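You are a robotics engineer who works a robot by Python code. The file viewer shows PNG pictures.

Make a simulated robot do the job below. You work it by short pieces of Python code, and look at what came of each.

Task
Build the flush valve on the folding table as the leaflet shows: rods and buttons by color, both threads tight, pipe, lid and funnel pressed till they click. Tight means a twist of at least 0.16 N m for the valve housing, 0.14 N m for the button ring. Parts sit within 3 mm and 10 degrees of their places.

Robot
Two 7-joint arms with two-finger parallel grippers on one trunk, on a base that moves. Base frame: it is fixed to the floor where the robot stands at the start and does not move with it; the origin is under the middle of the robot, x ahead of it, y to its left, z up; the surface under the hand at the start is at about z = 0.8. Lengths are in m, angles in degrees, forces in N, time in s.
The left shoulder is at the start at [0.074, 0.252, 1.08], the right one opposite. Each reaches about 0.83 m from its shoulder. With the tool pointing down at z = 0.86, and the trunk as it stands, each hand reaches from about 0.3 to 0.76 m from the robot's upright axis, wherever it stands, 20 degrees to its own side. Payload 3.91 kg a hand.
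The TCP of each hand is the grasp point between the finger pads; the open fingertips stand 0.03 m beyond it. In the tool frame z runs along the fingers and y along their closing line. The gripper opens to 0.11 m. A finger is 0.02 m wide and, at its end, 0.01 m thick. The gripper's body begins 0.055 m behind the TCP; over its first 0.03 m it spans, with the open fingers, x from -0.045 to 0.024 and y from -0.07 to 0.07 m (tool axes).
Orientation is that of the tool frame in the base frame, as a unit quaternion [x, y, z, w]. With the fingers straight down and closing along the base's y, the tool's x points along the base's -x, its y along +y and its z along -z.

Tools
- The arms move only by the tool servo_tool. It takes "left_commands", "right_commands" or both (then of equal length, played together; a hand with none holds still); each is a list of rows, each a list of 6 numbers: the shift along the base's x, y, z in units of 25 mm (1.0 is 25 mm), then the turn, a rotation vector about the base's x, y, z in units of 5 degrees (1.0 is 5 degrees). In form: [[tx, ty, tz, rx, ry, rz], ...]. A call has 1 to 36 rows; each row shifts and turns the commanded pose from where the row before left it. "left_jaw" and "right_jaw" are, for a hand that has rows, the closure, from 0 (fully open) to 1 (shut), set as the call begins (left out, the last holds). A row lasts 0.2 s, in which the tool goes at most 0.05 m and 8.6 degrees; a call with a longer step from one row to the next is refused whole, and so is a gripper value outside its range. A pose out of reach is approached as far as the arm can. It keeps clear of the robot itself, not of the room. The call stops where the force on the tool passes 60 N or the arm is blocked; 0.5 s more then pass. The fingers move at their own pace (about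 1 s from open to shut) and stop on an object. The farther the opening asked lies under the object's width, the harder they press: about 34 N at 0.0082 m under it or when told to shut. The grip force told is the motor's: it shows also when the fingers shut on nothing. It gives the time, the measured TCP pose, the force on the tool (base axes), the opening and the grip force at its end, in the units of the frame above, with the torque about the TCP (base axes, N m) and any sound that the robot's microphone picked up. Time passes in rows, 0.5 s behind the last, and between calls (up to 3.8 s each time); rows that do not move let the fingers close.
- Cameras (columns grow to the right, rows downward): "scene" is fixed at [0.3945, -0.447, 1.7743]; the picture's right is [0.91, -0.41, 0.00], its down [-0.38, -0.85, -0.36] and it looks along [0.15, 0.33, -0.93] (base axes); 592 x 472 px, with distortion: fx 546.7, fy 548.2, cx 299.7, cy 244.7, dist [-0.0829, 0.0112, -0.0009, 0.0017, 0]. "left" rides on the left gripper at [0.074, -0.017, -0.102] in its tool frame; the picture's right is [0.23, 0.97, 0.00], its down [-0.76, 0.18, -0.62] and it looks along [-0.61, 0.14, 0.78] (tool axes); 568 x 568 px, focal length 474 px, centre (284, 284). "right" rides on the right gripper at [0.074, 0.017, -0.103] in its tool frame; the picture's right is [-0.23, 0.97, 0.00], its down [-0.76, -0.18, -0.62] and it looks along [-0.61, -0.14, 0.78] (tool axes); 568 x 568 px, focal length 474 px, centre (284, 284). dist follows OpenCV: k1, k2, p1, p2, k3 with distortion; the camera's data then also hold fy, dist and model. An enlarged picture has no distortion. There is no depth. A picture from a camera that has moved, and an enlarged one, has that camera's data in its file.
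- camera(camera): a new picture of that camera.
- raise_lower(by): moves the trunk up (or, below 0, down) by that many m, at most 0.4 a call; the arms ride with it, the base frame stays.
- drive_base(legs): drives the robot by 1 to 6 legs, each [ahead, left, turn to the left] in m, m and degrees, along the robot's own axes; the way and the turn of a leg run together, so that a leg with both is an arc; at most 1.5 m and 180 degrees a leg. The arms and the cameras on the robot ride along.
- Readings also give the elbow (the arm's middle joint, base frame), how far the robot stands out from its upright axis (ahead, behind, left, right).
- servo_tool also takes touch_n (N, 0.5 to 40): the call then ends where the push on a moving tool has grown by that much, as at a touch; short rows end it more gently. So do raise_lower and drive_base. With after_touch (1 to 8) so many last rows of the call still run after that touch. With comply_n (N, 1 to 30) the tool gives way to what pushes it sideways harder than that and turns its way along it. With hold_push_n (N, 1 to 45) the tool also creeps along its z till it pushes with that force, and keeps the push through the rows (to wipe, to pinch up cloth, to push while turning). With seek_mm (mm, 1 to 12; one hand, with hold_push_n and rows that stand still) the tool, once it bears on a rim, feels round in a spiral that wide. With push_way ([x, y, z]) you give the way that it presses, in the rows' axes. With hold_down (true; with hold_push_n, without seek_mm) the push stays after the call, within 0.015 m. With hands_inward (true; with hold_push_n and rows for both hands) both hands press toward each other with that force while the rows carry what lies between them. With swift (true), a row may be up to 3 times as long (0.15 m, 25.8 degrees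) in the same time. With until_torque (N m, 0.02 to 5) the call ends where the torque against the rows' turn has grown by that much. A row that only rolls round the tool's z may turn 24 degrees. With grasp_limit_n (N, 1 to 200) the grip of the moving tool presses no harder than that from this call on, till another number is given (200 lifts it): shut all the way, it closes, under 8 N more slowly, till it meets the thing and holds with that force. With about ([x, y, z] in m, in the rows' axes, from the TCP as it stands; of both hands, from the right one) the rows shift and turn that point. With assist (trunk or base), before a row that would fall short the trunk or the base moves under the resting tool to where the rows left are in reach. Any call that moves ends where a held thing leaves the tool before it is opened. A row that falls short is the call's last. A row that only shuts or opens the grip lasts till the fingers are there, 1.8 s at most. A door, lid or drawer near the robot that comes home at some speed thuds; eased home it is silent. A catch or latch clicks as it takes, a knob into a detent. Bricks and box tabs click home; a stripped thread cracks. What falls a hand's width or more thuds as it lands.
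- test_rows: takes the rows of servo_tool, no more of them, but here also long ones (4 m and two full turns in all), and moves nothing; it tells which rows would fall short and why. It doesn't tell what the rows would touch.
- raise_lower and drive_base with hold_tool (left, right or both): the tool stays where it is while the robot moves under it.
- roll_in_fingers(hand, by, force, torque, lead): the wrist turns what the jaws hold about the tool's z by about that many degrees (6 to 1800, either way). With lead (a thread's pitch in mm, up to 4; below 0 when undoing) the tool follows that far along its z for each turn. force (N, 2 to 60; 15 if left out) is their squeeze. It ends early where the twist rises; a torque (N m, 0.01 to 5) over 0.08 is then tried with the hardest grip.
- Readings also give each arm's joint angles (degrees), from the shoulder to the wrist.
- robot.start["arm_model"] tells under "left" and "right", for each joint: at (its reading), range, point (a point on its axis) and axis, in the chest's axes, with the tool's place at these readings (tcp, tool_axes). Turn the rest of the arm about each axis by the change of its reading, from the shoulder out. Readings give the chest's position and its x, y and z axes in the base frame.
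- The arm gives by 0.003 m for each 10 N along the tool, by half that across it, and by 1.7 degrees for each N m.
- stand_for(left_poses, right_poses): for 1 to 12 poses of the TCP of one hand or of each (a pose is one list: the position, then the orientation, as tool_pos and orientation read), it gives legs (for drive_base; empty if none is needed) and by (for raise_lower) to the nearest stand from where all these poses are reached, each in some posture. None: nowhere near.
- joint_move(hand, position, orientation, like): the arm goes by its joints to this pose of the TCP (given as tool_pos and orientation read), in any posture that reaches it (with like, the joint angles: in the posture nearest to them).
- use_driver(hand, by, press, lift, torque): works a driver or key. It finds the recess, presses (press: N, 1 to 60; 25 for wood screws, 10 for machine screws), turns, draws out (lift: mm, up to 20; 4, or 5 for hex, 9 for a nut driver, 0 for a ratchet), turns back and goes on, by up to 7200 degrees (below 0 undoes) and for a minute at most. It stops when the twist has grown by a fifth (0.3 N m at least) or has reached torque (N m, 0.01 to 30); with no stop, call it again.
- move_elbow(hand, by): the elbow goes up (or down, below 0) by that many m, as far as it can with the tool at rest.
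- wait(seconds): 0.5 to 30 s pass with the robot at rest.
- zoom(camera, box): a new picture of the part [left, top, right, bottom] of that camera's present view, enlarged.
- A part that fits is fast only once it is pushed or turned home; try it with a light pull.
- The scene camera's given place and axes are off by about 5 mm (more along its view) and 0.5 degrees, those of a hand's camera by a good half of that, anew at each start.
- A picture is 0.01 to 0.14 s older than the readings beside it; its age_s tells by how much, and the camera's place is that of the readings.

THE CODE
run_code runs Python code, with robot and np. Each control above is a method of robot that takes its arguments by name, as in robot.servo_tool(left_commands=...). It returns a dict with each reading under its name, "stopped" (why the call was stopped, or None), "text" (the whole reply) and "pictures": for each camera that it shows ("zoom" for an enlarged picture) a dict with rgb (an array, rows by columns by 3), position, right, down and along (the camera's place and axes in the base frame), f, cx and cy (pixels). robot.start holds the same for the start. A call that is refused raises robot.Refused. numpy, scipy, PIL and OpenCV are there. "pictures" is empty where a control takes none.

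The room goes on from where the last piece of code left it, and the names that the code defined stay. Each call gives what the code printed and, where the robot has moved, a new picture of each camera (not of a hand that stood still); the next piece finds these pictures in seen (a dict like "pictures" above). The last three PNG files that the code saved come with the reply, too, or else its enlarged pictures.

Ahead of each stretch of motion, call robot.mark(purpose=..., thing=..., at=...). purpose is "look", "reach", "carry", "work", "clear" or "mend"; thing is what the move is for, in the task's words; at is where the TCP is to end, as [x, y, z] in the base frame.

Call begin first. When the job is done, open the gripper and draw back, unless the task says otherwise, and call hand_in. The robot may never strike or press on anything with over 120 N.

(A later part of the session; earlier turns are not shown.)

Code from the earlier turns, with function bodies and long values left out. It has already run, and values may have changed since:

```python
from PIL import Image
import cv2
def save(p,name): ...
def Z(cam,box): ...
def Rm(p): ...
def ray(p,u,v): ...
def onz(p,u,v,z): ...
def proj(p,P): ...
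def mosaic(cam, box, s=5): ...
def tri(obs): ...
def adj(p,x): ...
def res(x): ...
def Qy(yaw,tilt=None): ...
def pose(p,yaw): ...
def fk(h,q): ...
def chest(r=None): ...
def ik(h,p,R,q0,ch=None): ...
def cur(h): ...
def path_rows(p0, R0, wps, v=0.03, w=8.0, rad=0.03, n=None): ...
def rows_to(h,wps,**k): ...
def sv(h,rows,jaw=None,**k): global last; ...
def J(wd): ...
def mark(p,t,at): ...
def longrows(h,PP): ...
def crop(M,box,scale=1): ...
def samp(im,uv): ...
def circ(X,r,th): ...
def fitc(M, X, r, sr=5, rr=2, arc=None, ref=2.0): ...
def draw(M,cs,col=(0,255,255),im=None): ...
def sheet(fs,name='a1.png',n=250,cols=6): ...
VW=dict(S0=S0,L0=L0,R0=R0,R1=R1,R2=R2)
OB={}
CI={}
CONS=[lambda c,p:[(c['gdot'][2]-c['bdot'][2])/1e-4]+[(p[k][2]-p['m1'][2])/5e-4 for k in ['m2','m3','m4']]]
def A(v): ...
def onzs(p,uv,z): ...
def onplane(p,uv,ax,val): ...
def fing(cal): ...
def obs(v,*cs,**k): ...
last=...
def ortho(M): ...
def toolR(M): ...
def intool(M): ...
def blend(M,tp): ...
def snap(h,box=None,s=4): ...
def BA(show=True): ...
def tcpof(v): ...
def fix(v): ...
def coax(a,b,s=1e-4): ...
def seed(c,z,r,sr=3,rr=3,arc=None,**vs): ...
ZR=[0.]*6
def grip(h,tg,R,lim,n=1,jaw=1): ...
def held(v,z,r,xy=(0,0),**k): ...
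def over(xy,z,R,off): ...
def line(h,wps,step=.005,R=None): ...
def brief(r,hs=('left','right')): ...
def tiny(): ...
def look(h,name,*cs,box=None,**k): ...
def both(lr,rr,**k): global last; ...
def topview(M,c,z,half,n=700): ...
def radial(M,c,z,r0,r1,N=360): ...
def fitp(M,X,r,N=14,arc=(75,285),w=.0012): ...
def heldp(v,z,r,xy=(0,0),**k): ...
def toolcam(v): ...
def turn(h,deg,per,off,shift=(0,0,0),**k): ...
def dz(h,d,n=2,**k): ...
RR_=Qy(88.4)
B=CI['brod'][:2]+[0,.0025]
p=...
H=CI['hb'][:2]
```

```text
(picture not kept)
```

```python
VW['L15']=snap('left');obs('L15','fun',sr=12,rr=2);f=fitp(A('L15'),CI['ring'],.0282,N=16);print(f['X'],f['r'],f['ph'],f['frac']);OB['L15','ring']=f
obs('R23','fun',sr=12,rr=1);f=fitp(A('R23'),CI['ring'],.0282,N=16);print(f['X'],f['r'],f['ph'],f['frac']);OB['R23','ring']=f
BA(['ring','fun']);fix('L15');fix('R23');pl_=cur('left');p,_=cur('right')
zb=CI['bdot'][2]-.0003
def chord(a,b,dot):
    m=(a+b)[:2]/2;t=(b-a)[:2];n=np.array([-t[1],t[0]])/np.linalg.norm(t)
    if (dot[:2]-m)@n<0:n=-n
    print('chord',np.linalg.norm(t),'dir',np.degrees(np.arctan2(n[1],n[0])),'dot',(dot[:2]-m)@n,(dot[:2]-m)@t/np.linalg.norm(t));return m,n
gm,gn=chord(onz(A('R0'),1150,85,zb),onz(A('R0'),1022,293,zb),CI['gdot'])
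bm,bn=chord(onz(A('R2'),1583,1176,zb),onz(A('R2'),1468,1343,zb),CI['bdot'])
BY=np.degrees(np.arctan2(bn[1],bn[0]))%360-90
mark('clear','blue rod',[p[0],p[1],1.03])
sv('right',[[0,0,-.0005/.025,0,0,0],ZR],jaw=J(.03));last['right_tool_pos']=p-[0,0,.0005];last['left_tool_pos']=pl_[0]
B=CI['bdot'][:2]
rr=rows_to('right',[([p[0],p[1],1.04],None),(np.r_[B+[-.01,.02],1.025],Qy(BY-10)),(np.r_[B,.95],Qy(BY)),(np.r_[B,.895],None)],rad=.03)
tg=np.r_[CI['ring'][:2],.850];lr=rows_to('left',[(tg+[0,0,.05],Qy(149.2)),(tg,None)],v=.02);lr=[ZR]*(len(rr)-len(lr))+lr;mark('reach','button ring',tg)
if both(lr,rr,right_jaw=J(.04)):
    VW['L16']=snap('left');f=fitp(A('L16'),CI['ring'],.0282,N=16,arc=(100,260));print(f['X'],f['r'],f['ph'],f['frac'],tg);sheet(dict(a=f),'s.png',n=400)
```

```text
L15 fun [469.   76.3 833. ] 20.05 d [-0.4  1.3] 0.98
[ 0.4556 -0.0295  0.8377] 0.02829788694530988 14.207706102767688 0.9761904761904762
R23 fun [470.7  74.4 833. ] 19.99 d [ 1.3 -0.6] 0.96
[ 0.4573 -0.0308  0.8377] 0.027951309881001512 14.317643244637182 0.9333333333333333
cost 132.3 bad [('L1', 'sock', 0.26)]
fun [469.41  75.1  833.2   19.97] +- [0.2 0.2 0.4 0. ]
ring [456.07 -30.29 837.68  28.18] +- [0.2 0.2 0.4 0. ]
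fix left [0.4599 0.0368 0.9594] read [0.4595 0.0375 0.9608] ang [148.71  -0.14   0.1 ]
fix right [ 0.5523 -0.1236  0.9949] read [ 0.5531 -0.1235  0.9947] ang [88.4   0.14 -0.01]
chord 0.044719086810275026 dir 56.122876358282916 dot 0.00958958251332765 -0.00010918651091851315
chord 0.044386789028179836 dir -123.98482001384875 dot 0.008857029332217312 0.0005990892408174516
right [0.5531, -0.1234, 0.9947] ang [88.4  0.1 -0.1] F [-0.4, -0.6, -0.3] T [-0.02, 0.01, 0.04] w 0.0298 g 0.0 q [108  17 -86 105  87 -94  -1]
left [0.4564, -0.0318, 0.8493] ang [149.5  -0.1   0.3] F [-0.7, -0.6, -0.3] T [0.0, 0.0, -0.01] w 0.0755 g 0.0 q [  94   28 -101  124 -113   83   68]
right [0.6351, -0.3182, 0.8957] ang [146.2  -0.5  -0.1] F [-0.2, -0.2, -0.5] T [0.0, -0.03, 0.02] w 0.0398 g 0.0 q [ 98  42 -89  98  79 -84 -89]
[ 0.4558 -0.0307  0.8377] 0.02819098871129193 14.36094926321321 0.81875 [ 0.4561 -0.0303  0.85  ]
at 192 s; pictures: scene, right, left, s.png
```

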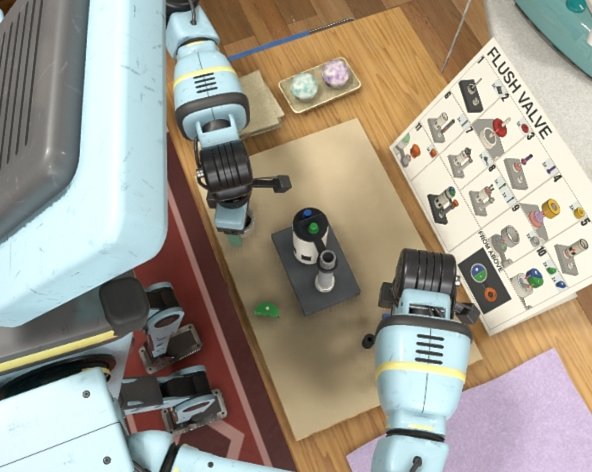

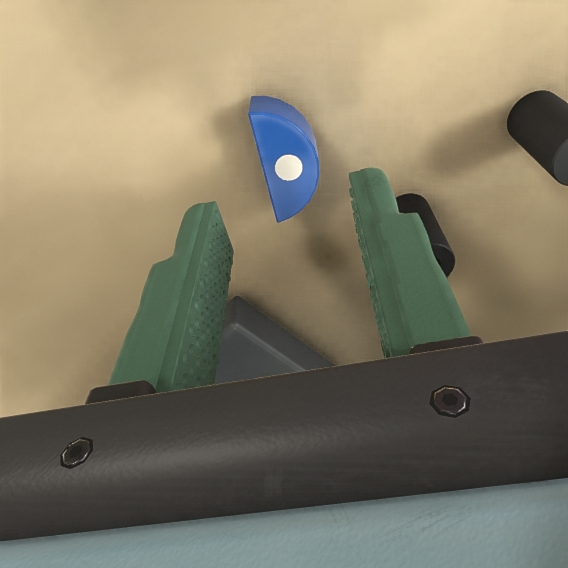

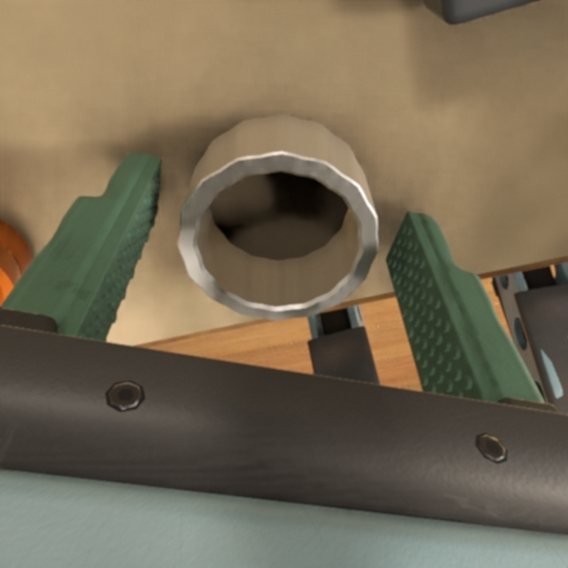

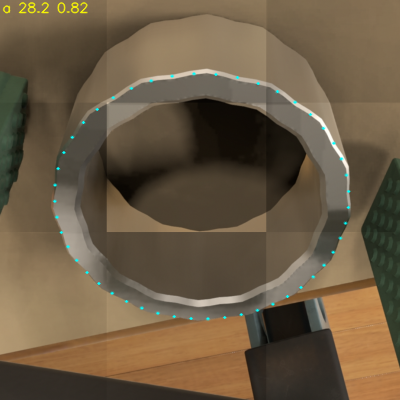

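```python
OB['L16','ring']=f;BA(['ring']);fix('L16')
tg=np.r_[CI['ring'][:2],.850]
sv('left',rows_to('left',[(tg,Qy(149.3))],n=1)+[ZR]*2,jaw=1,grasp_limit_n=18)
AX=(CI['hg'][:2]+CI['hb'][:2])/2
rows=rows_to('left',[(tg+[0,0,.015],None),(tg+[.005,-.005,.19],Qy(215)),(np.r_[AX,1.04],Qy(250)),(np.r_[AX,1.027],None)],rad=.04)
t=robot.test_rows(left_commands=rows)['text'];print(t,len(rows))
if .053<last['left_gripper_width']<.06 and 'every row' in t:
    mark('carry','button ring',np.r_[AX,.997]);sv('left',rows)
    look('left','L17','pipe2',sr=16,rr=1)
    h1=heldp('L17',.0123,.0282,N=16,arc=(100,260),w=.0015);save(crop(VW['L17'],[600,150,1700,1400],.7),'a1.png')
```

```text
cost 132.6 bad [('L1', 'sock', 0.26)]
ring [456.06 -30.32 837.7   28.18] +- [0.2 0.2 0.4 0. ]
fix left [ 0.4567 -0.0314  0.8497] read [ 0.4564 -0.0318  0.8493] ang [149.47   0.02   0.2 ]
left [0.4566, -0.0297, 0.8493] ang [149.4  -0.1   0.3] F [0.18, -0.3, -0.07] T [0.02, -0.01, 0.0] w 0.0573 g 16.0 q [  94   28 -101  124 -113   83   68]
every row is in reach 16
left [0.5508, -0.1387, 1.03] ang [-110.2    0.3    0.2] F [-0.8, 0.9, -1.0] T [0.0, -0.01, -0.01] w 0.0572 g 15.2 q [110   9 -82  98 -90  98 159]
L17 pipe2 [ 549.7 -209.8  975.3] 8.42 d [ 0.2 -1.5] 0.68
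cost 134.2 bad [('L1', 'sock', 0.26)]
pipe2 [ 549.52 -208.4   975.4     8.43] +- [0.2 0.1 0.4 0. ]
fix left [ 0.5504 -0.1384  1.0298] read [ 0.5508 -0.1387  1.03  ] ang [-110.2     0.28    0.29]
heldp [ 0.04 -0.06 12.3 ] r 28.0 by radius [-0.49  0.06 13.11] 0.94
at 197 s; pictures: scene, left, s.png, a1.png
```

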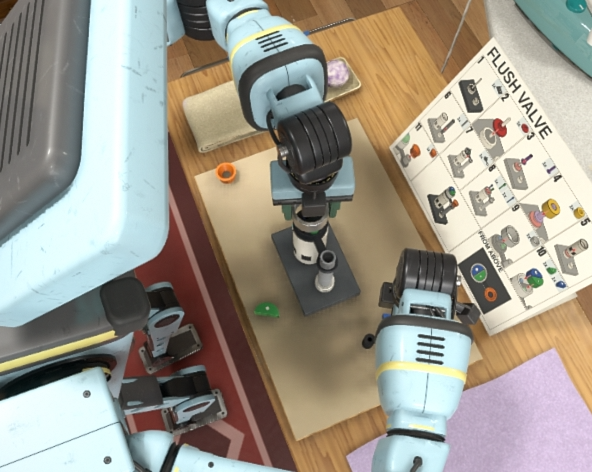

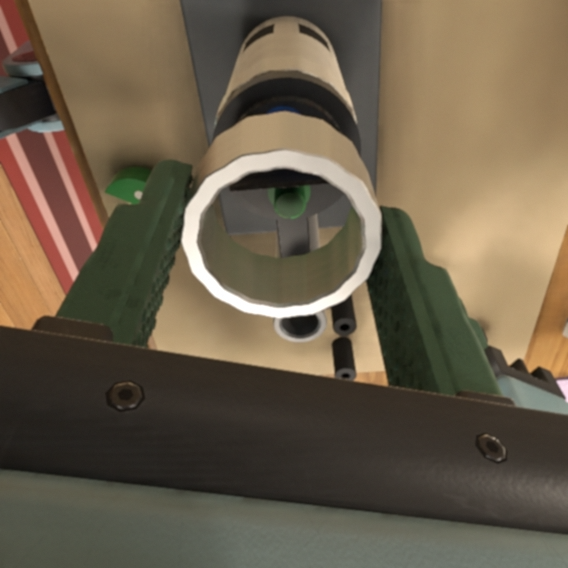

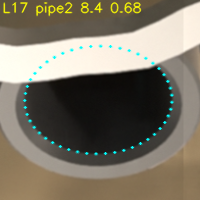

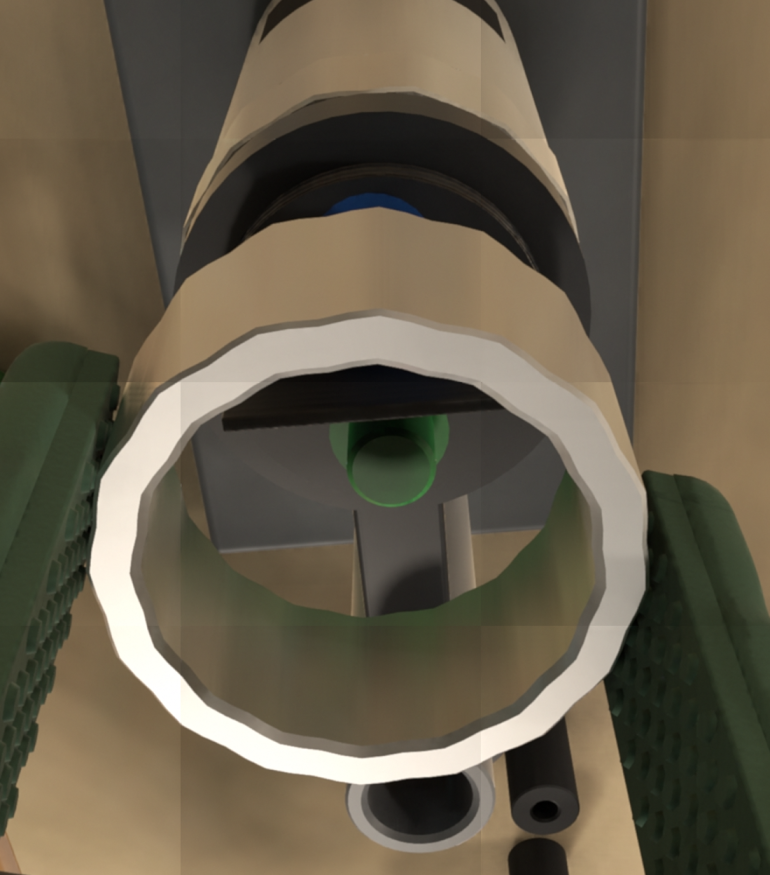

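```python
CI['flg']=np.r_[AX,.9548,.029];CONS.append(lambda c,p:[(c['flg'][3]-.029)/4e-5,(c['hg'][2]-c['flg'][2]-.0064)/3e-4]+list(((c['hg'][:2]+c['hb'][:2])/2-c['flg'][:2])/1e-4))
obs('R22','flg',sr=6,rr=1,arc=[(85,165),(195,275)]);obs('L17','flg',sr=10,rr=0,arc=(-70,70));obs('L17','housf',sr=10,rr=0,arc=(-65,65))
BA(['flg','hg','hb']);fix('L17');AX=CI['flg'][:2].copy()
h2=heldp('L17',.0375,.028,N=16,arc=(-60,60),w=.001)
GO=[-.0001,0];tg=over(AX,.988,Qy(250),GO)
r=sv('left',line('left',[np.r_[tg[:2],1.02],tg],step=.003,R=Qy(250))+[ZR]*2,touch_n=5)
look('left','L18',('housf',dict(arc=(-65,65))),sr=12,rr=0);print(tg)
```

```text
R22 flg [ 551.6 -138.4  954.8] 29.04 d [ 0.1 -0. ] 0.98
L17 flg [ 551.5 -138.7  954.8] 29.0 d [ 0.  -0.3] 0.98
L17 housf [ 551.6 -138.5  837.1] 29.03 d [ 0.1 -0.1] 1.0
cost 135.0 bad [('L1', 'sock', 0.26)]
hg [ 551.09 -150.97  961.51    8.49] +- [0.2 0.2 0.4 0. ]
hb [ 551.88 -125.96  961.51    8.49] +- [0.2 0.2 0.4 0. ]
flg [ 551.52 -138.49  955.12   29.  ] +- [0.2 0.2 0.4 0. ]
fix left [ 0.5504 -0.1382  1.0299] read [ 0.5508 -0.1387  1.03  ] ang [-110.19    0.28    0.3 ]
heldp [ 0.7  -0.08 37.5 ] r 28.17 by radius [ 1.13 -0.18 36.68] 1.0
left [0.551, -0.1386, 0.9997] ang [-109.8   -0.    -0.2] F [-0.1, 0.8, 0.6] T [0.0, 0.03, 0.01] w 0.0572 g 15.8 q [107   9 -85  98 -94  95 159]
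  stopped: stopped in row 13 (left hand): the force on the tool changed by as much as was asked; the commanded pose now lies on the row's line, as far along as the tool got []
L18 housf [ 551.3 -139.6  837.1] 29.0 d [-0.3 -1.1] 1.0
cost 136.8 bad [('L1', 'sock', 0.26)]
housf [ 551.51 -138.47  837.16   29.01] +- [0.1 0.1 0.5 0. ]
fix left [ 0.5511 -0.1386  0.9991] read [ 0.551  -0.1386  0.9997] ang [-109.79   -0.01   -0.18]
[ 0.5516 -0.1384  0.988 ]
at 200 s; pictures: scene, left, s.png
```

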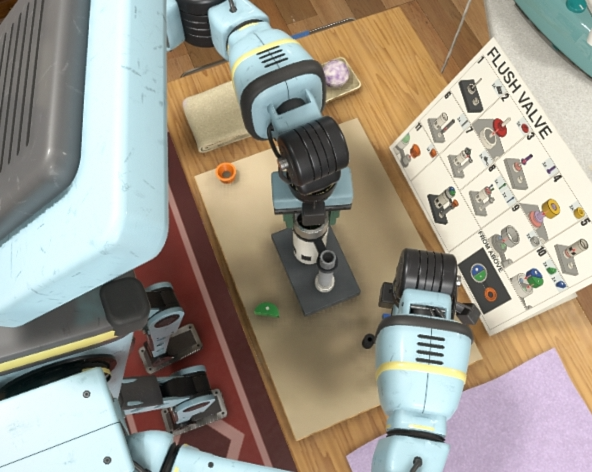

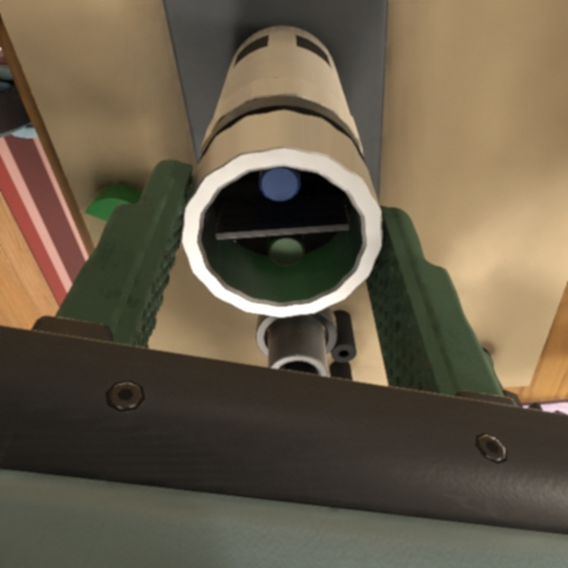

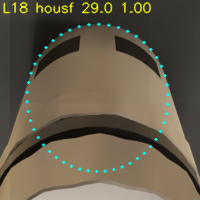

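```python
mark('work','button ring',np.r_[AX,.993]);GO=[.0002,0]
r=turn('left',-252,12,GO,shift=(.0003,0,0),hold_push_n=5,until_torque=.1)
look('left','L19',('housf',dict(arc=(-65,65))),('pipe2',dict(arc=None)),sr=12,rr=1)
```

```text
left [0.5534, -0.1387, 0.9964] ang [-1.8  0.1  0.1] F [-1.79, 1.26, 4.41] T [0.02, 0.05, 0.01] w 0.0572 g 14.8 q [109   9 -87  98 -92  93 -93]
L19 housf [ 552.  -139.2  837.2] 28.96 d [ 0.5 -0.7] 0.98
L19 pipe2 [ 550.  -208.8  975.5] 8.37 d [ 0.5 -0.3] 1.0
cost 140.2 bad [('L1', 'sock', 0.26)]
pipe2 [ 549.54 -208.45  975.43    8.42] +- [0.1 0.1 0.3 0. ]
housf [ 551.54 -138.5   837.16   29.01] +- [0.1 0.1 0.4 0. ]
fix left [ 0.552  -0.1387  0.9975] read [ 0.5534 -0.1387  0.9964] ang [-1.83  0.13  0.08]
at 205 s; pictures: scene, left, s.png
```

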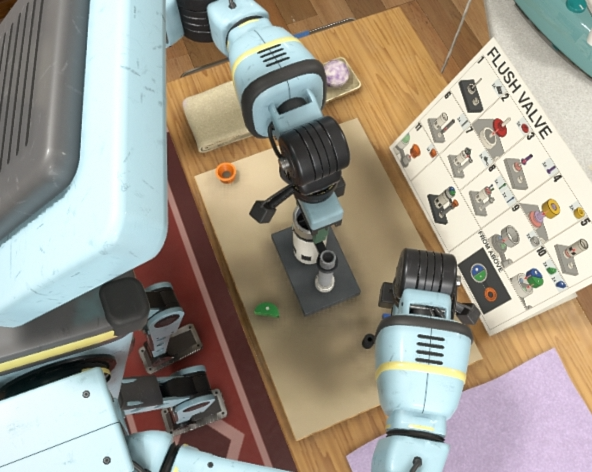

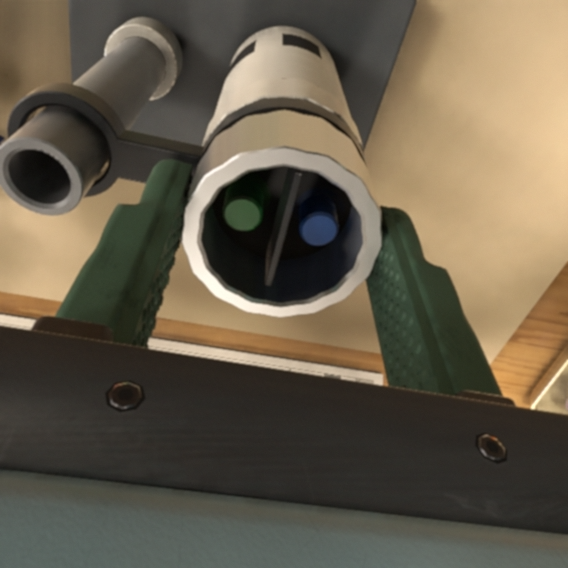

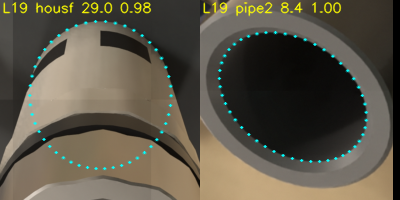

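```python
def regrip(deg,wd,lim,off,up=.001):
    sv('left',[ZR],jaw=J(wd))
    p,R=cur('left');n=int(np.ceil(deg/23));ab=R.apply([off[0],off[1],0])
    sv('left',[[0,0,up/.025/n,0,0,deg/n/5]]*n+[ZR],about=[float(a) for a in ab])
    sv('left',[ZR]*2,jaw=1,grasp_limit_n=lim)
r=turn('left',-72,12,GO,shift=(-.0003,.0002,0),hold_push_n=5,until_torque=.1)
if not r['stopped']:
    regrip(315,.067,15,GO,up=.002)
    r=turn('left',-312,10,GO,hold_push_n=5,until_torque=.1)
save(Z('scene',[265,190,368,320]),'s.png')
```

```text
left [0.553, -0.1391, 0.996] ang [-74.1   0.2  -0.1] F [-0.32, -0.31, 3.88] T [0.03, 0.04, 0.04] w 0.0572 g 15.8 q [ 110    9  -87   98  -92   93 -165]
left [0.553, -0.139, 0.996] ang [-74.    0.2  -0.1] F [0.25, 0.09, 0.04] T [0.03, 0.02, -0.03] w 0.0672 g 0.0 q [ 110    9  -87   98  -92   93 -165]
left [0.5516, -0.1384, 0.9953] ang [-118.7   -0.1   -0.3] F [-0.8, 1.2, 0.8] T [0.0, -0.02, -0.01] w 0.0672 g 0.0 q [104   9 -81  99 -97  98 150]
left [0.5515, -0.1385, 0.9953] ang [-118.7   -0.1   -0.3] F [-0.14, -0.07, 0.08] T [0.01, 0.01, 0.02] w 0.0574 g 12.2 q [104   9 -82  99 -97  98 150]
left [0.5506, -0.14, 0.9931] ang [-70.6   0.1  -0.4] F [0.25, 0.1, 5.57] T [0.02, -0.04, 0.04] w 0.0574 g 12.7 q [ 109    9  -87   98  -92   93 -161]
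at 219 s; pictures: scene, left, s.png
```

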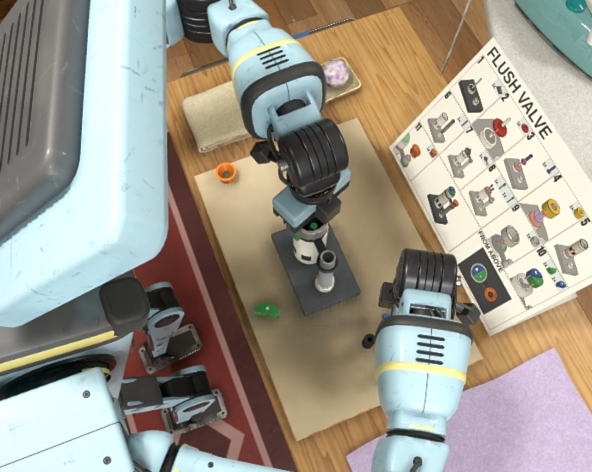

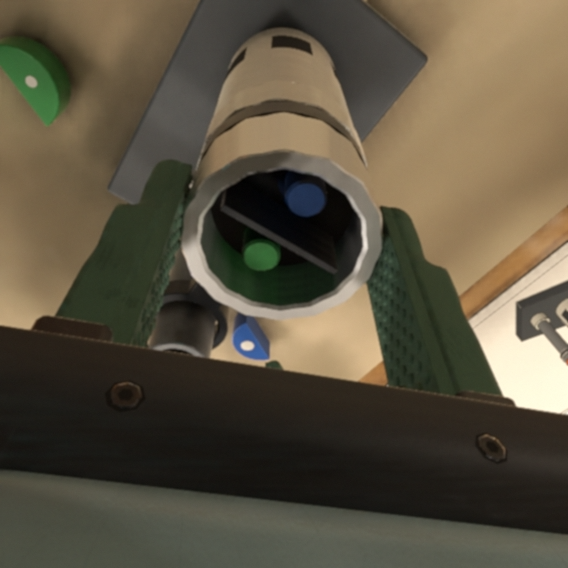

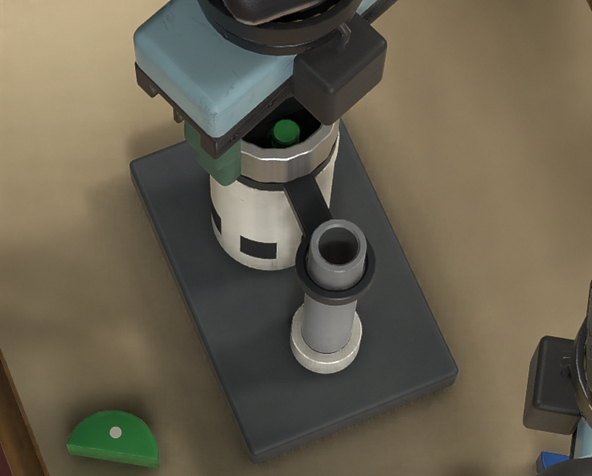

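```python
regrip(157.5,.067,15,GO,up=.002)
r=turn('left',-155,5,GO,hold_push_n=5,until_torque=.15)
save(Z('scene',[265,190,368,320]),'s.png')
```

```text
left [0.5506, -0.14, 0.9933] ang [-70.6   0.1  -0.4] F [-0.14, 0.07, -0.33] T [-0.03, -0.06, 0.03] w 0.0674 g 0.0 q [ 109    9  -87   99  -92   93 -161]
left [0.5515, -0.138, 0.9953] ang [86.8  0.2  0.1] F [-1.2, -1.0, -0.2] T [0.01, 0.02, -0.02] w 0.0674 g 0.0 q [106   9 -84  98 -95  96  -4]
left [0.5517, -0.1382, 0.994] ang [86.9  0.2  0.1] F [0.14, -0.43, 1.23] T [0.01, 0.02, 0.02] w 0.0572 g 12.5 q [106   9 -84  98 -95  96  -4]
left [0.5517, -0.1382, 0.9936] ang [16.7  0.  -0.2] F [0.4, -1.1, -0.7] T [0.0, 0.02, -0.18] w 0.0572 g 12.7 q [107   9 -86  99 -94  95 -74]
  stopped: stopped in row 15 (left hand): the torque grew by the amount asked; the commanded pose is now the measured one []
at 227 s; pictures: scene, left, s.png
```

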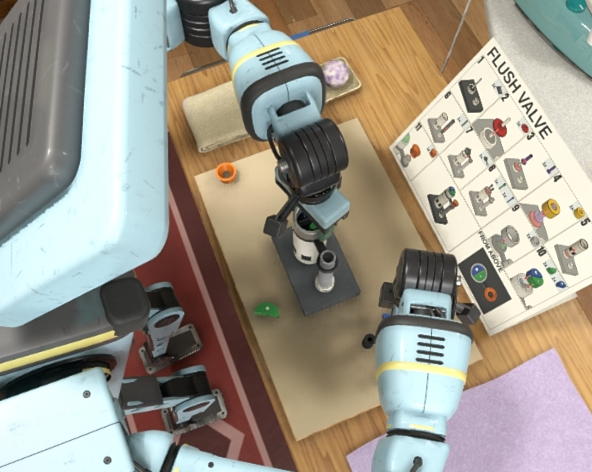

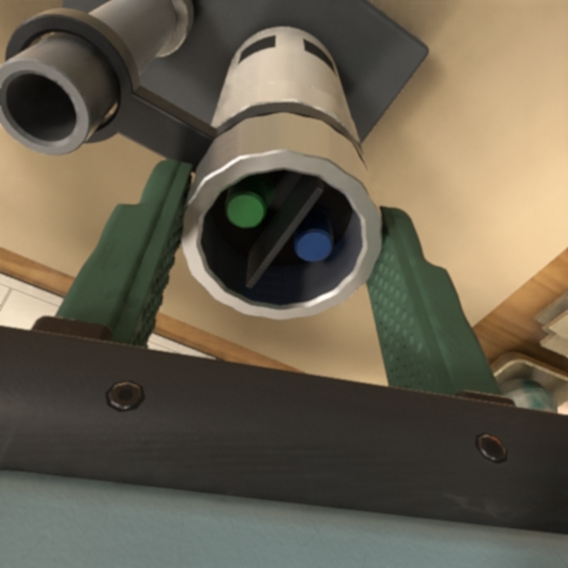

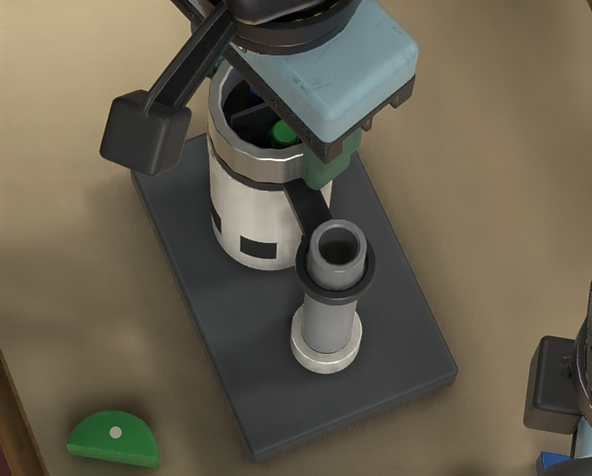

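```python
r=turn('left',-6,1,GO,hold_push_n=5)
look('left','L20',('housf',dict(arc=(-65,65))),('pipe2',dict(arc=None)),sr=12,rr=1)
CI['ring2']=np.r_[CI['flg'][:2],.981,.028];f=fitp(A('L20'),CI['ring2'],.028,N=16,arc=(100,260));print(f['X'],f['r'],f['frac'],f['ph'])
VW['R24']=snap('right');obs('R24','bdot',sr=16,rr=1);BA(['bdot']);fix('R24');fix('L20')
a=topview(A('L20'),CI['flg'],.981,.035,700);a=((a/255.)**.6*255).astype(np.uint8);b=topview(A('R24'),CI['bdot'],CI['bdot'][2]-.0003,.035,700)
for im in (a,b): cv2.drawMarker(im,(350,350),(255,0,0))
Image.fromarray(np.hstack([a,b])).save('s.png')
```

```text
left [0.5517, -0.1382, 0.9935] ang [11.5  0.  -0.2] F [-0.36, 0.47, 4.54] T [0.01, 0.03, 0.2] w 0.0572 g 12.8 q [108   9 -86  98 -94  94 -79]
L20 housf [ 551.4 -139.2  837.2] 28.92 d [-0.1 -0.7] 1.0
L20 pipe2 [ 549.4 -209.   975.4] 8.39 d [-0.1 -0.5] 1.0
cost 141.1 bad [('L1', 'sock', 0.26)]
pipe2 [ 549.55 -208.47  975.42    8.42] +- [0.1 0.1 0.3 0. ]
housf [ 551.55 -138.53  837.12   29.01] +- [0.1 0.1 0.4 0. ]
fix left [ 0.5515 -0.1387  0.994 ] read [ 0.5517 -0.1382  0.9935] ang [11.53  0.15 -0.24]
[ 0.5524 -0.1382  0.981 ] 0.02856407799970308 0.94375 12.042470124449745
R24 bdot [ 635.4 -321.   831.2] 5.07 d [ 0.1 -0.6] 0.99
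cost 141.8 bad [('L1', 'sock', 0.26)]
bdot [ 635.34 -320.39  831.22    5.07] +- [0.2 0.2 0.3 0. ]
fix right [ 0.6355 -0.3199  0.8962] read [ 0.6359 -0.3208  0.896 ] ang [145.96  -0.44   0.11]
fix left [ 0.5515 -0.1388  0.994 ] read [ 0.5517 -0.1382  0.9935] ang [11.53  0.15 -0.24]
at 229 s; pictures: scene, left, s.png
```

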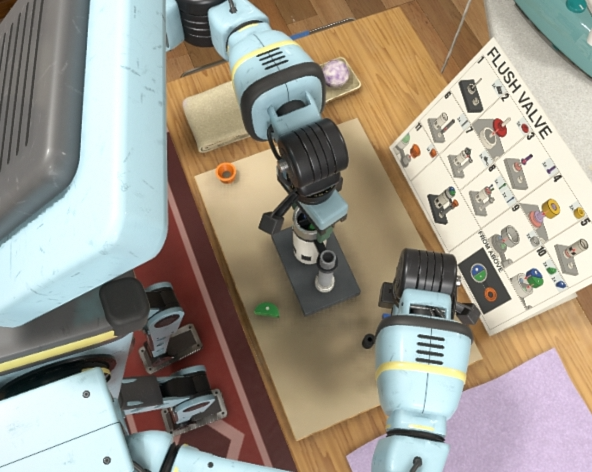

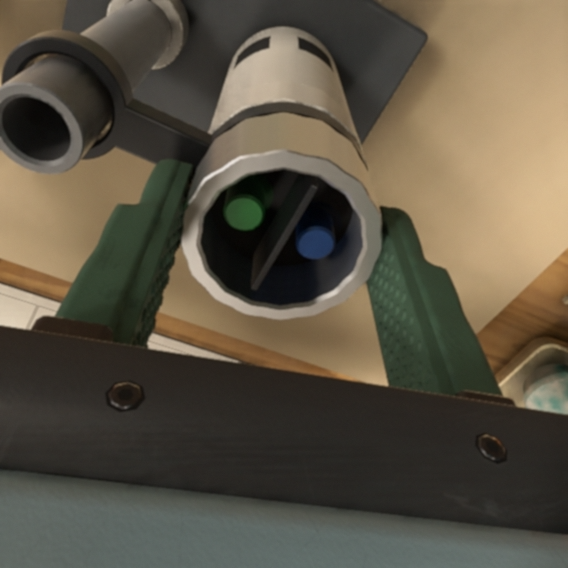

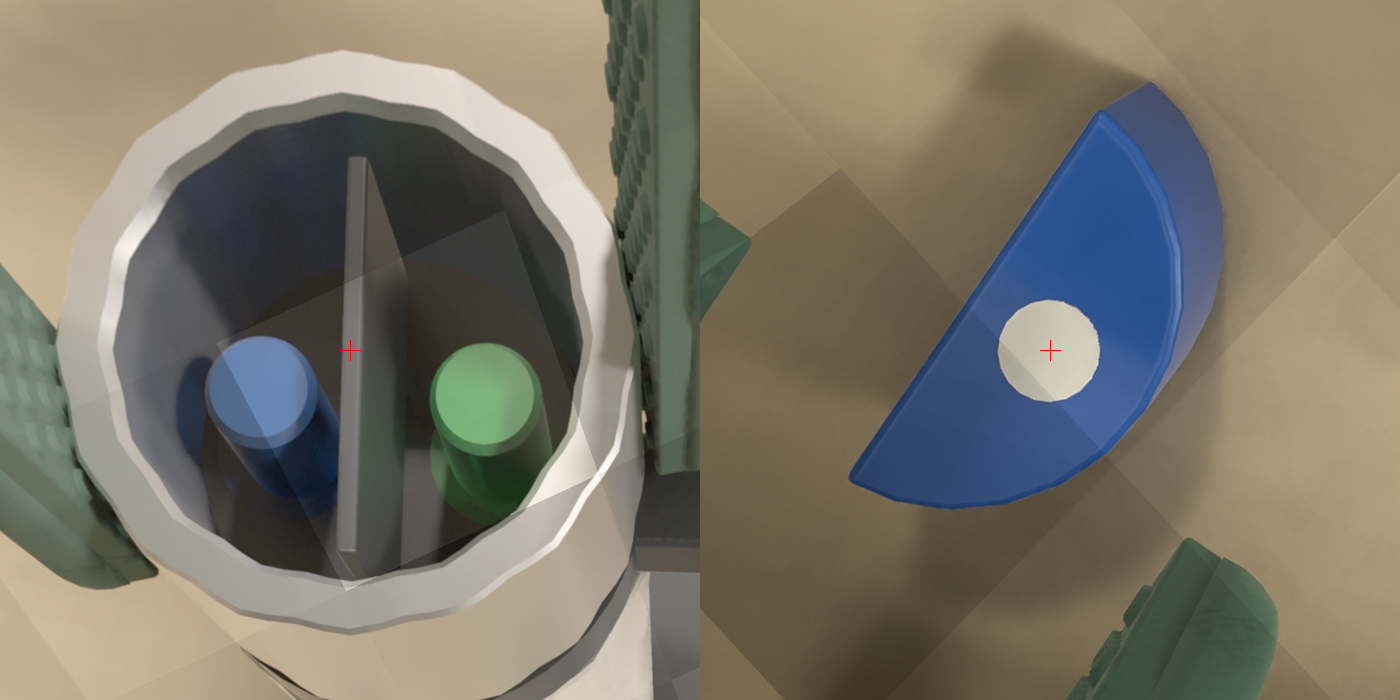

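```python
pr=cur('right');p,_=cur('left');mark('clear','button ring',[p[0],p[1],1.03])
sv('left',[ZR],jaw=J(.068));last['right_tool_pos']=pr[0];last['right_orientation']=pr[1].as_quat()
F=CI['fun'][:2].copy();BY=145.7;bn=np.array([np.cos(np.radians(BY+90)),np.sin(np.radians(BY+90))])
lr=rows_to('left',[([p[0],p[1],1.03],None),([p[0]-.005,p[1]+.01,1.045],Qy(15)),(np.r_[F,1.0],Qy(85)),(np.r_[F,.90],Qy(88))],rad=.04)
tg=np.r_[CI['bdot'][:2]+bn*.00085,.8525];rr=rows_to('right',[(tg+[0,0,.015],Qy(BY)),(tg,None)],n=8);rr=[ZR]*(len(lr)-8)+rr;mark('reach','blue button',tg)
if both(lr,rr):
    look('right','R25','bdot',sr=24,rr=2);print(tg)
    VW['L21']=snap('left');obs('L21','fun',sr=16,rr=2,arc=(70,290));save(crop(VW['L21'],[750,350,1550,1050]),'s.png')
```

```text
left [0.5517, -0.1382, 0.9936] ang [11.6  0.  -0.2] F [0.1, -0.1, -0.16] T [0.03, 0.0, -0.04] w 0.0683 g 0.1 q [108   9 -86  99 -94  94 -79]
left [0.4684, 0.0765, 0.8985] ang [87.2  0.1  0.1] F [-0.6, 0.3, 0.0] T [0.02, 0.01, -0.01] w 0.0683 g 0.0 q [  94   50  -91  134 -108   88   -8]
right [0.6352, -0.3204, 0.8527] ang [145.9   0.   -0.3] F [0.0, -0.5, -0.8] T [0.02, 0.01, 0.0] w 0.0398 g 0.0 q [ 94  41 -90  96  75 -80 -90]
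R25 bdot [ 634.8 -320.5  831.2] 5.08 d [-0.5 -0.1] 0.85
cost 142.4 bad [('L1', 'sock', 0.26)]
bdot [ 635.3  -320.41  831.25    5.07] +- [0.2 0.2 0.3 0. ]
fix right [ 0.6357 -0.321   0.8528] read [ 0.6352 -0.3204  0.8527] ang [146.01  -0.02  -0.1 ]
[ 0.6349 -0.3211  0.8525]
L21 fun [469.9  75.5 833.3] 19.93 d [0.5 0.5] 1.0
at 233 s; pictures: scene, right, left, s.png
```

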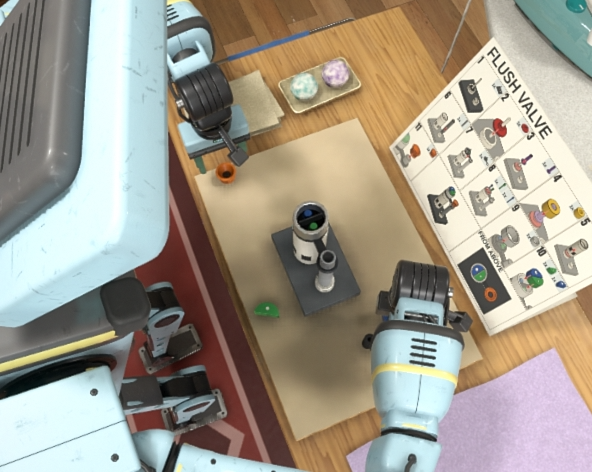

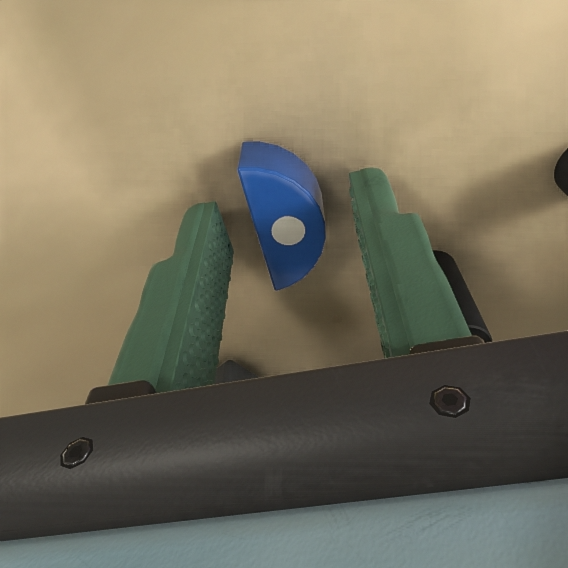

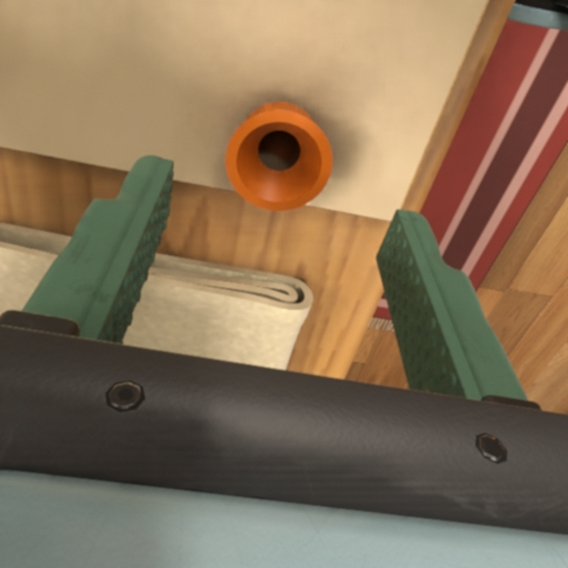

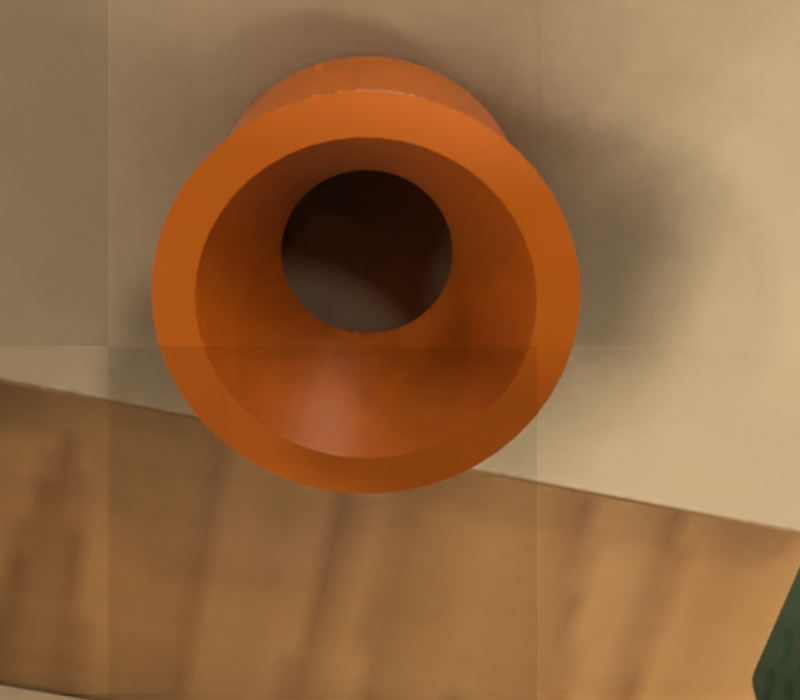

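```python
tg=np.r_[CI['bdot'][:2]+bn*.00085,.8525]
sv('right',rows_to('right',[(tg,Qy(BY))],n=1)+[ZR]*2,jaw=1,grasp_limit_n=12)
AX=CI['flg'][:2].copy();RB=Qy(-1.65);ub=RB.apply([0,1,0])[:2];T2=AX+ub*.0119
rows=rows_to('right',[(tg+[0,0,.012],None),(tg+[-.01,.025,.19],Qy(62)),(np.r_[T2,1.045],RB),(np.r_[T2,1.030],None)],rad=.04)
t=robot.test_rows(right_commands=rows)['text'];print(t,len(rows))
if .017<last['right_gripper_width']<.022 and 'every row' in t:
    mark('carry','blue button',np.r_[T2,1.014]);sv('right',rows)
    look('right','R26',('housf',dict(arc=(-65,65))),('pipe2',dict(arc=None)),sr=14,rr=1)
    h1=held('R26',.0213,.00507,xy=(0,-.001),sr=20,rr=3)
    T=toolcam('R26');im=topview(T,[0,0],h1['Ts'][2]+.0005,.035,700);cv2.drawMarker(im,(350,350),(255,0,0))
    b=topview(A('R26'),AX,.982,.035,700);cv2.drawMarker(b,(350,350),(255,0,0))
    for rad in (230,280):cv2.circle(b,(350,350),rad,(255,0,0),1)
    Image.fromarray(np.hstack([im,b])).save('s.png')
```

```text
right [0.6333, -0.3215, 0.8516] ang [145.6  -0.   -0.1] F [0.16, 0.02, -0.47] T [0.02, 0.02, -0.04] w 0.0249 g 0.2 q [ 94  41 -90  96  75 -80 -89]
every row is in reach 22
at 234 s; pictures: scene, right
```

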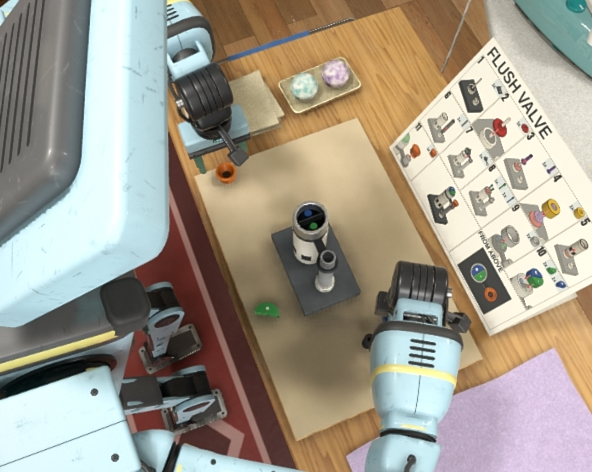

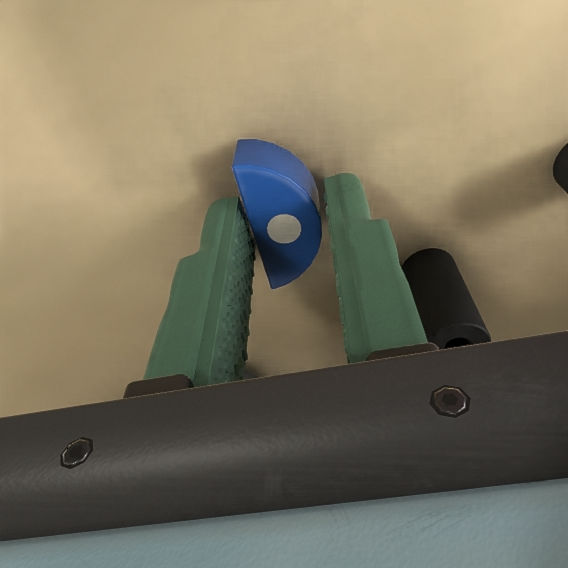

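```python
sv('right',[ZR]*3,jaw=1,grasp_limit_n=15)
last['right_tool_pos']=(np.array(last['right_tool_pos'])+tg)/2
rows=rows_to('right',[(tg+[0,0,.012],None),(tg+[-.01,.025,.19],Qy(62)),(np.r_[T2,1.045],RB),(np.r_[T2,1.030],None)],rad=.04)
def btnview(v,z,r,xy):
    h1=held(v,z,r,xy=xy,sr=24,rr=3)
    T=toolcam(v);im=topview(T,[0,0],z+.0005,.035,700);cv2.drawMarker(im,(350,350),(255,0,0))
    b=topview(A(v),AX,.982,.035,700);cv2.drawMarker(b,(350,350),(255,0,0))
    for rad in (230,280):cv2.circle(b,(350,350),rad,(255,0,0),1)
    Image.fromarray(np.hstack([im,b])).save('s.png');return h1
if .017<last['right_gripper_width']<.022 and last['right_grasp_force']>7:
    mark('carry','blue button',np.r_[T2,1.014]);sv('right',rows)
    look('right','R26',('housf',dict(arc=(-65,65))),('pipe2',dict(arc=None)),sr=14,rr=1)
    h1=btnview('R26',.0213,.00507,(.0005,-.001))
```

```text
right [0.6333, -0.3215, 0.8516] ang [145.6  -0.   -0.1] F [0.0, -0.06, -0.02] T [0.02, 0.02, -0.02] w 0.0204 g 13.0 q [ 94  41 -90  96  75 -80 -89]
right [0.5504, -0.1265, 1.0282] ang [-1.6  0.1  0.1] F [0.0, -0.3, 0.6] T [0.0, 0.02, 0.03] w 0.0203 g 13.2 q [109  17 -81 105  90 -98  90]
R26 housf [ 551.7 -138.3  837.1] 28.86 d [0.2 0.3] 1.0
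R26 pipe2 [ 549.6 -207.8  975.4] 8.37 d [0.  0.7] 1.0
cost 144.9 bad [('L1', 'sock', 0.26)]
pipe2 [ 549.55 -208.48  975.34    8.42] +- [0.1 0.1 0.3 0. ]
housf [ 551.58 -138.54  837.08   29.  ] +- [0.1 0.1 0.4 0. ]
fix right [ 0.5508 -0.1267  1.0289] read [ 0.5504 -0.1265  1.0282] ang [-1.58  0.22  0.06]
held: at given z [ 0.13 -1.04 21.3 ] r 5.05 by radius [-0.13 -1.1  21.73] 0.98
at 240 s; pictures: scene, right, s.png
```

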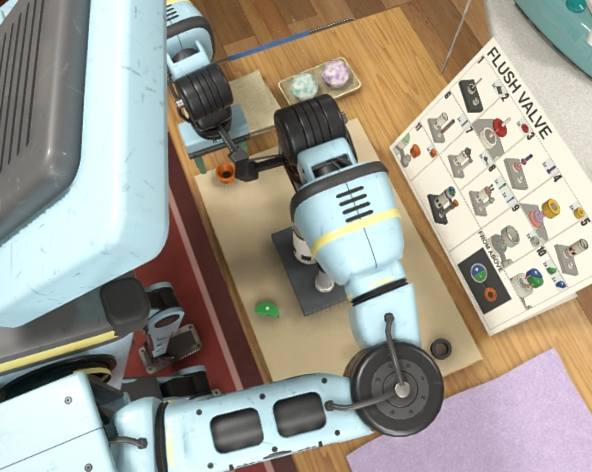

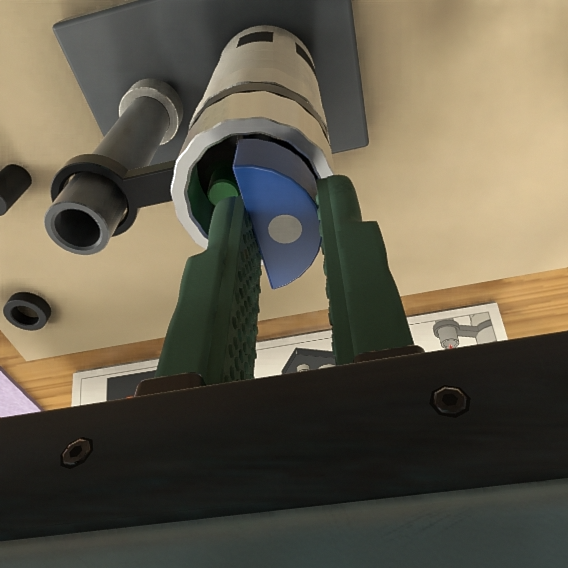

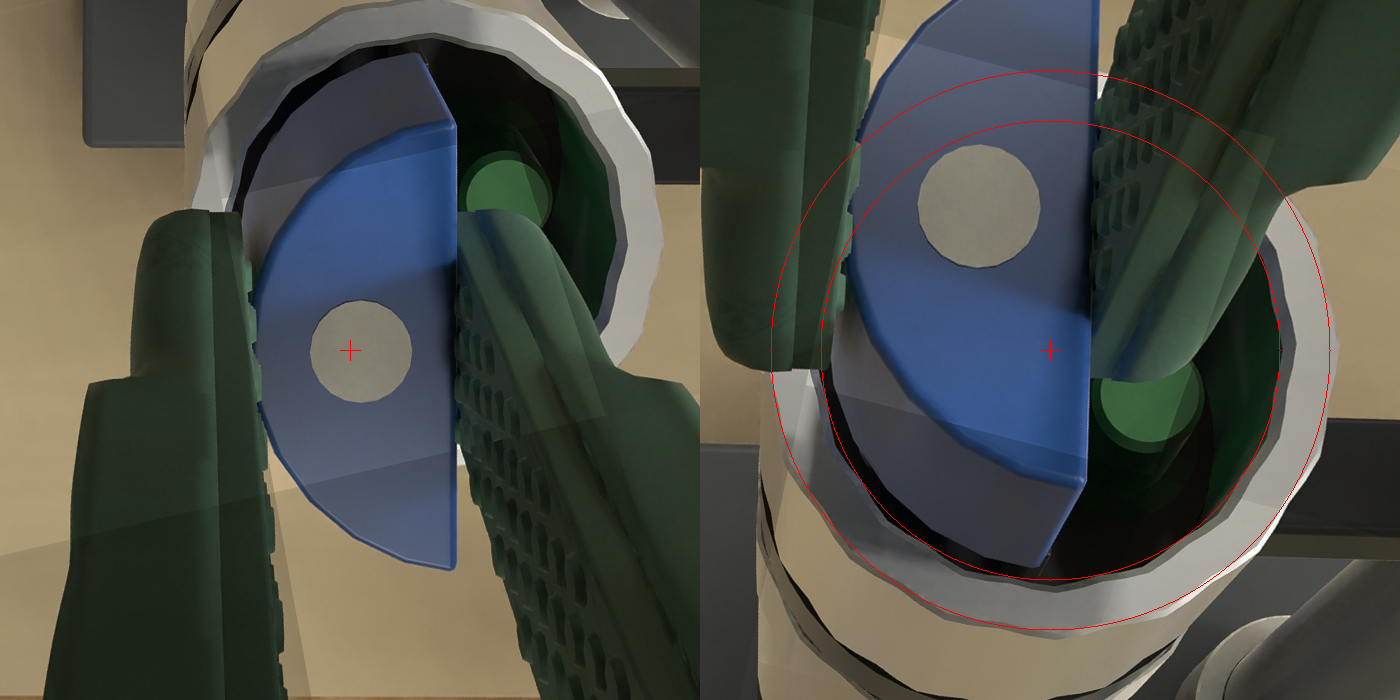

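```python
AX=CI['flg'][:2].copy();tg=over(AX+ub*.0018,1.012,RB,[.00025,-.0106]);print(tg)
r=sv('right',line('right',[np.r_[tg[:2],1.0265],tg],step=.002)+[ZR]*2,touch_n=4)
look('right','R27',('housf',dict(arc=(-65,65))),('pipe2',dict(arc=None)),sr=14,rr=1)
h1=btnview('R27',.0213,.00507,(.0005,-.001));print(h1['X'])
```

```text
[ 0.5522 -0.1262  1.012 ]
right [0.5531, -0.1276, 1.0142] ang [-1.6  0.1  0.1] F [0.4, -0.41, 3.03] T [-0.03, 0.02, -0.01] w 0.0203 g 13.7 q [107  17 -82 105  88 -98  89]
R27 housf [ 551.9 -139.4  837.1] 28.96 d [ 0.4 -0.9] 1.0
R27 pipe2 [ 550.  -209.4  975.3] 8.42 d [ 0.4 -0.9] 1.0
cost 146.4 bad [('L1', 'sock', 0.26)]
pipe2 [ 549.55 -208.51  975.37    8.42] +- [0.1 0.1 0.3 0. ]
housf [ 551.57 -138.57  837.1    29.  ] +- [0.1 0.1 0.4 0. ]
fix right [ 0.5534 -0.127   1.0137] read [ 0.5531 -0.1276  1.0142] ang [-1.59  0.22  0.07]
held: at given z [ 0.15 -1.03 21.3 ] r 5.05 by radius [-0.12 -1.09 21.74] 0.98
[ 0.5532 -0.1279  0.9924]
at 243 s; pictures: scene, right, s.png
```

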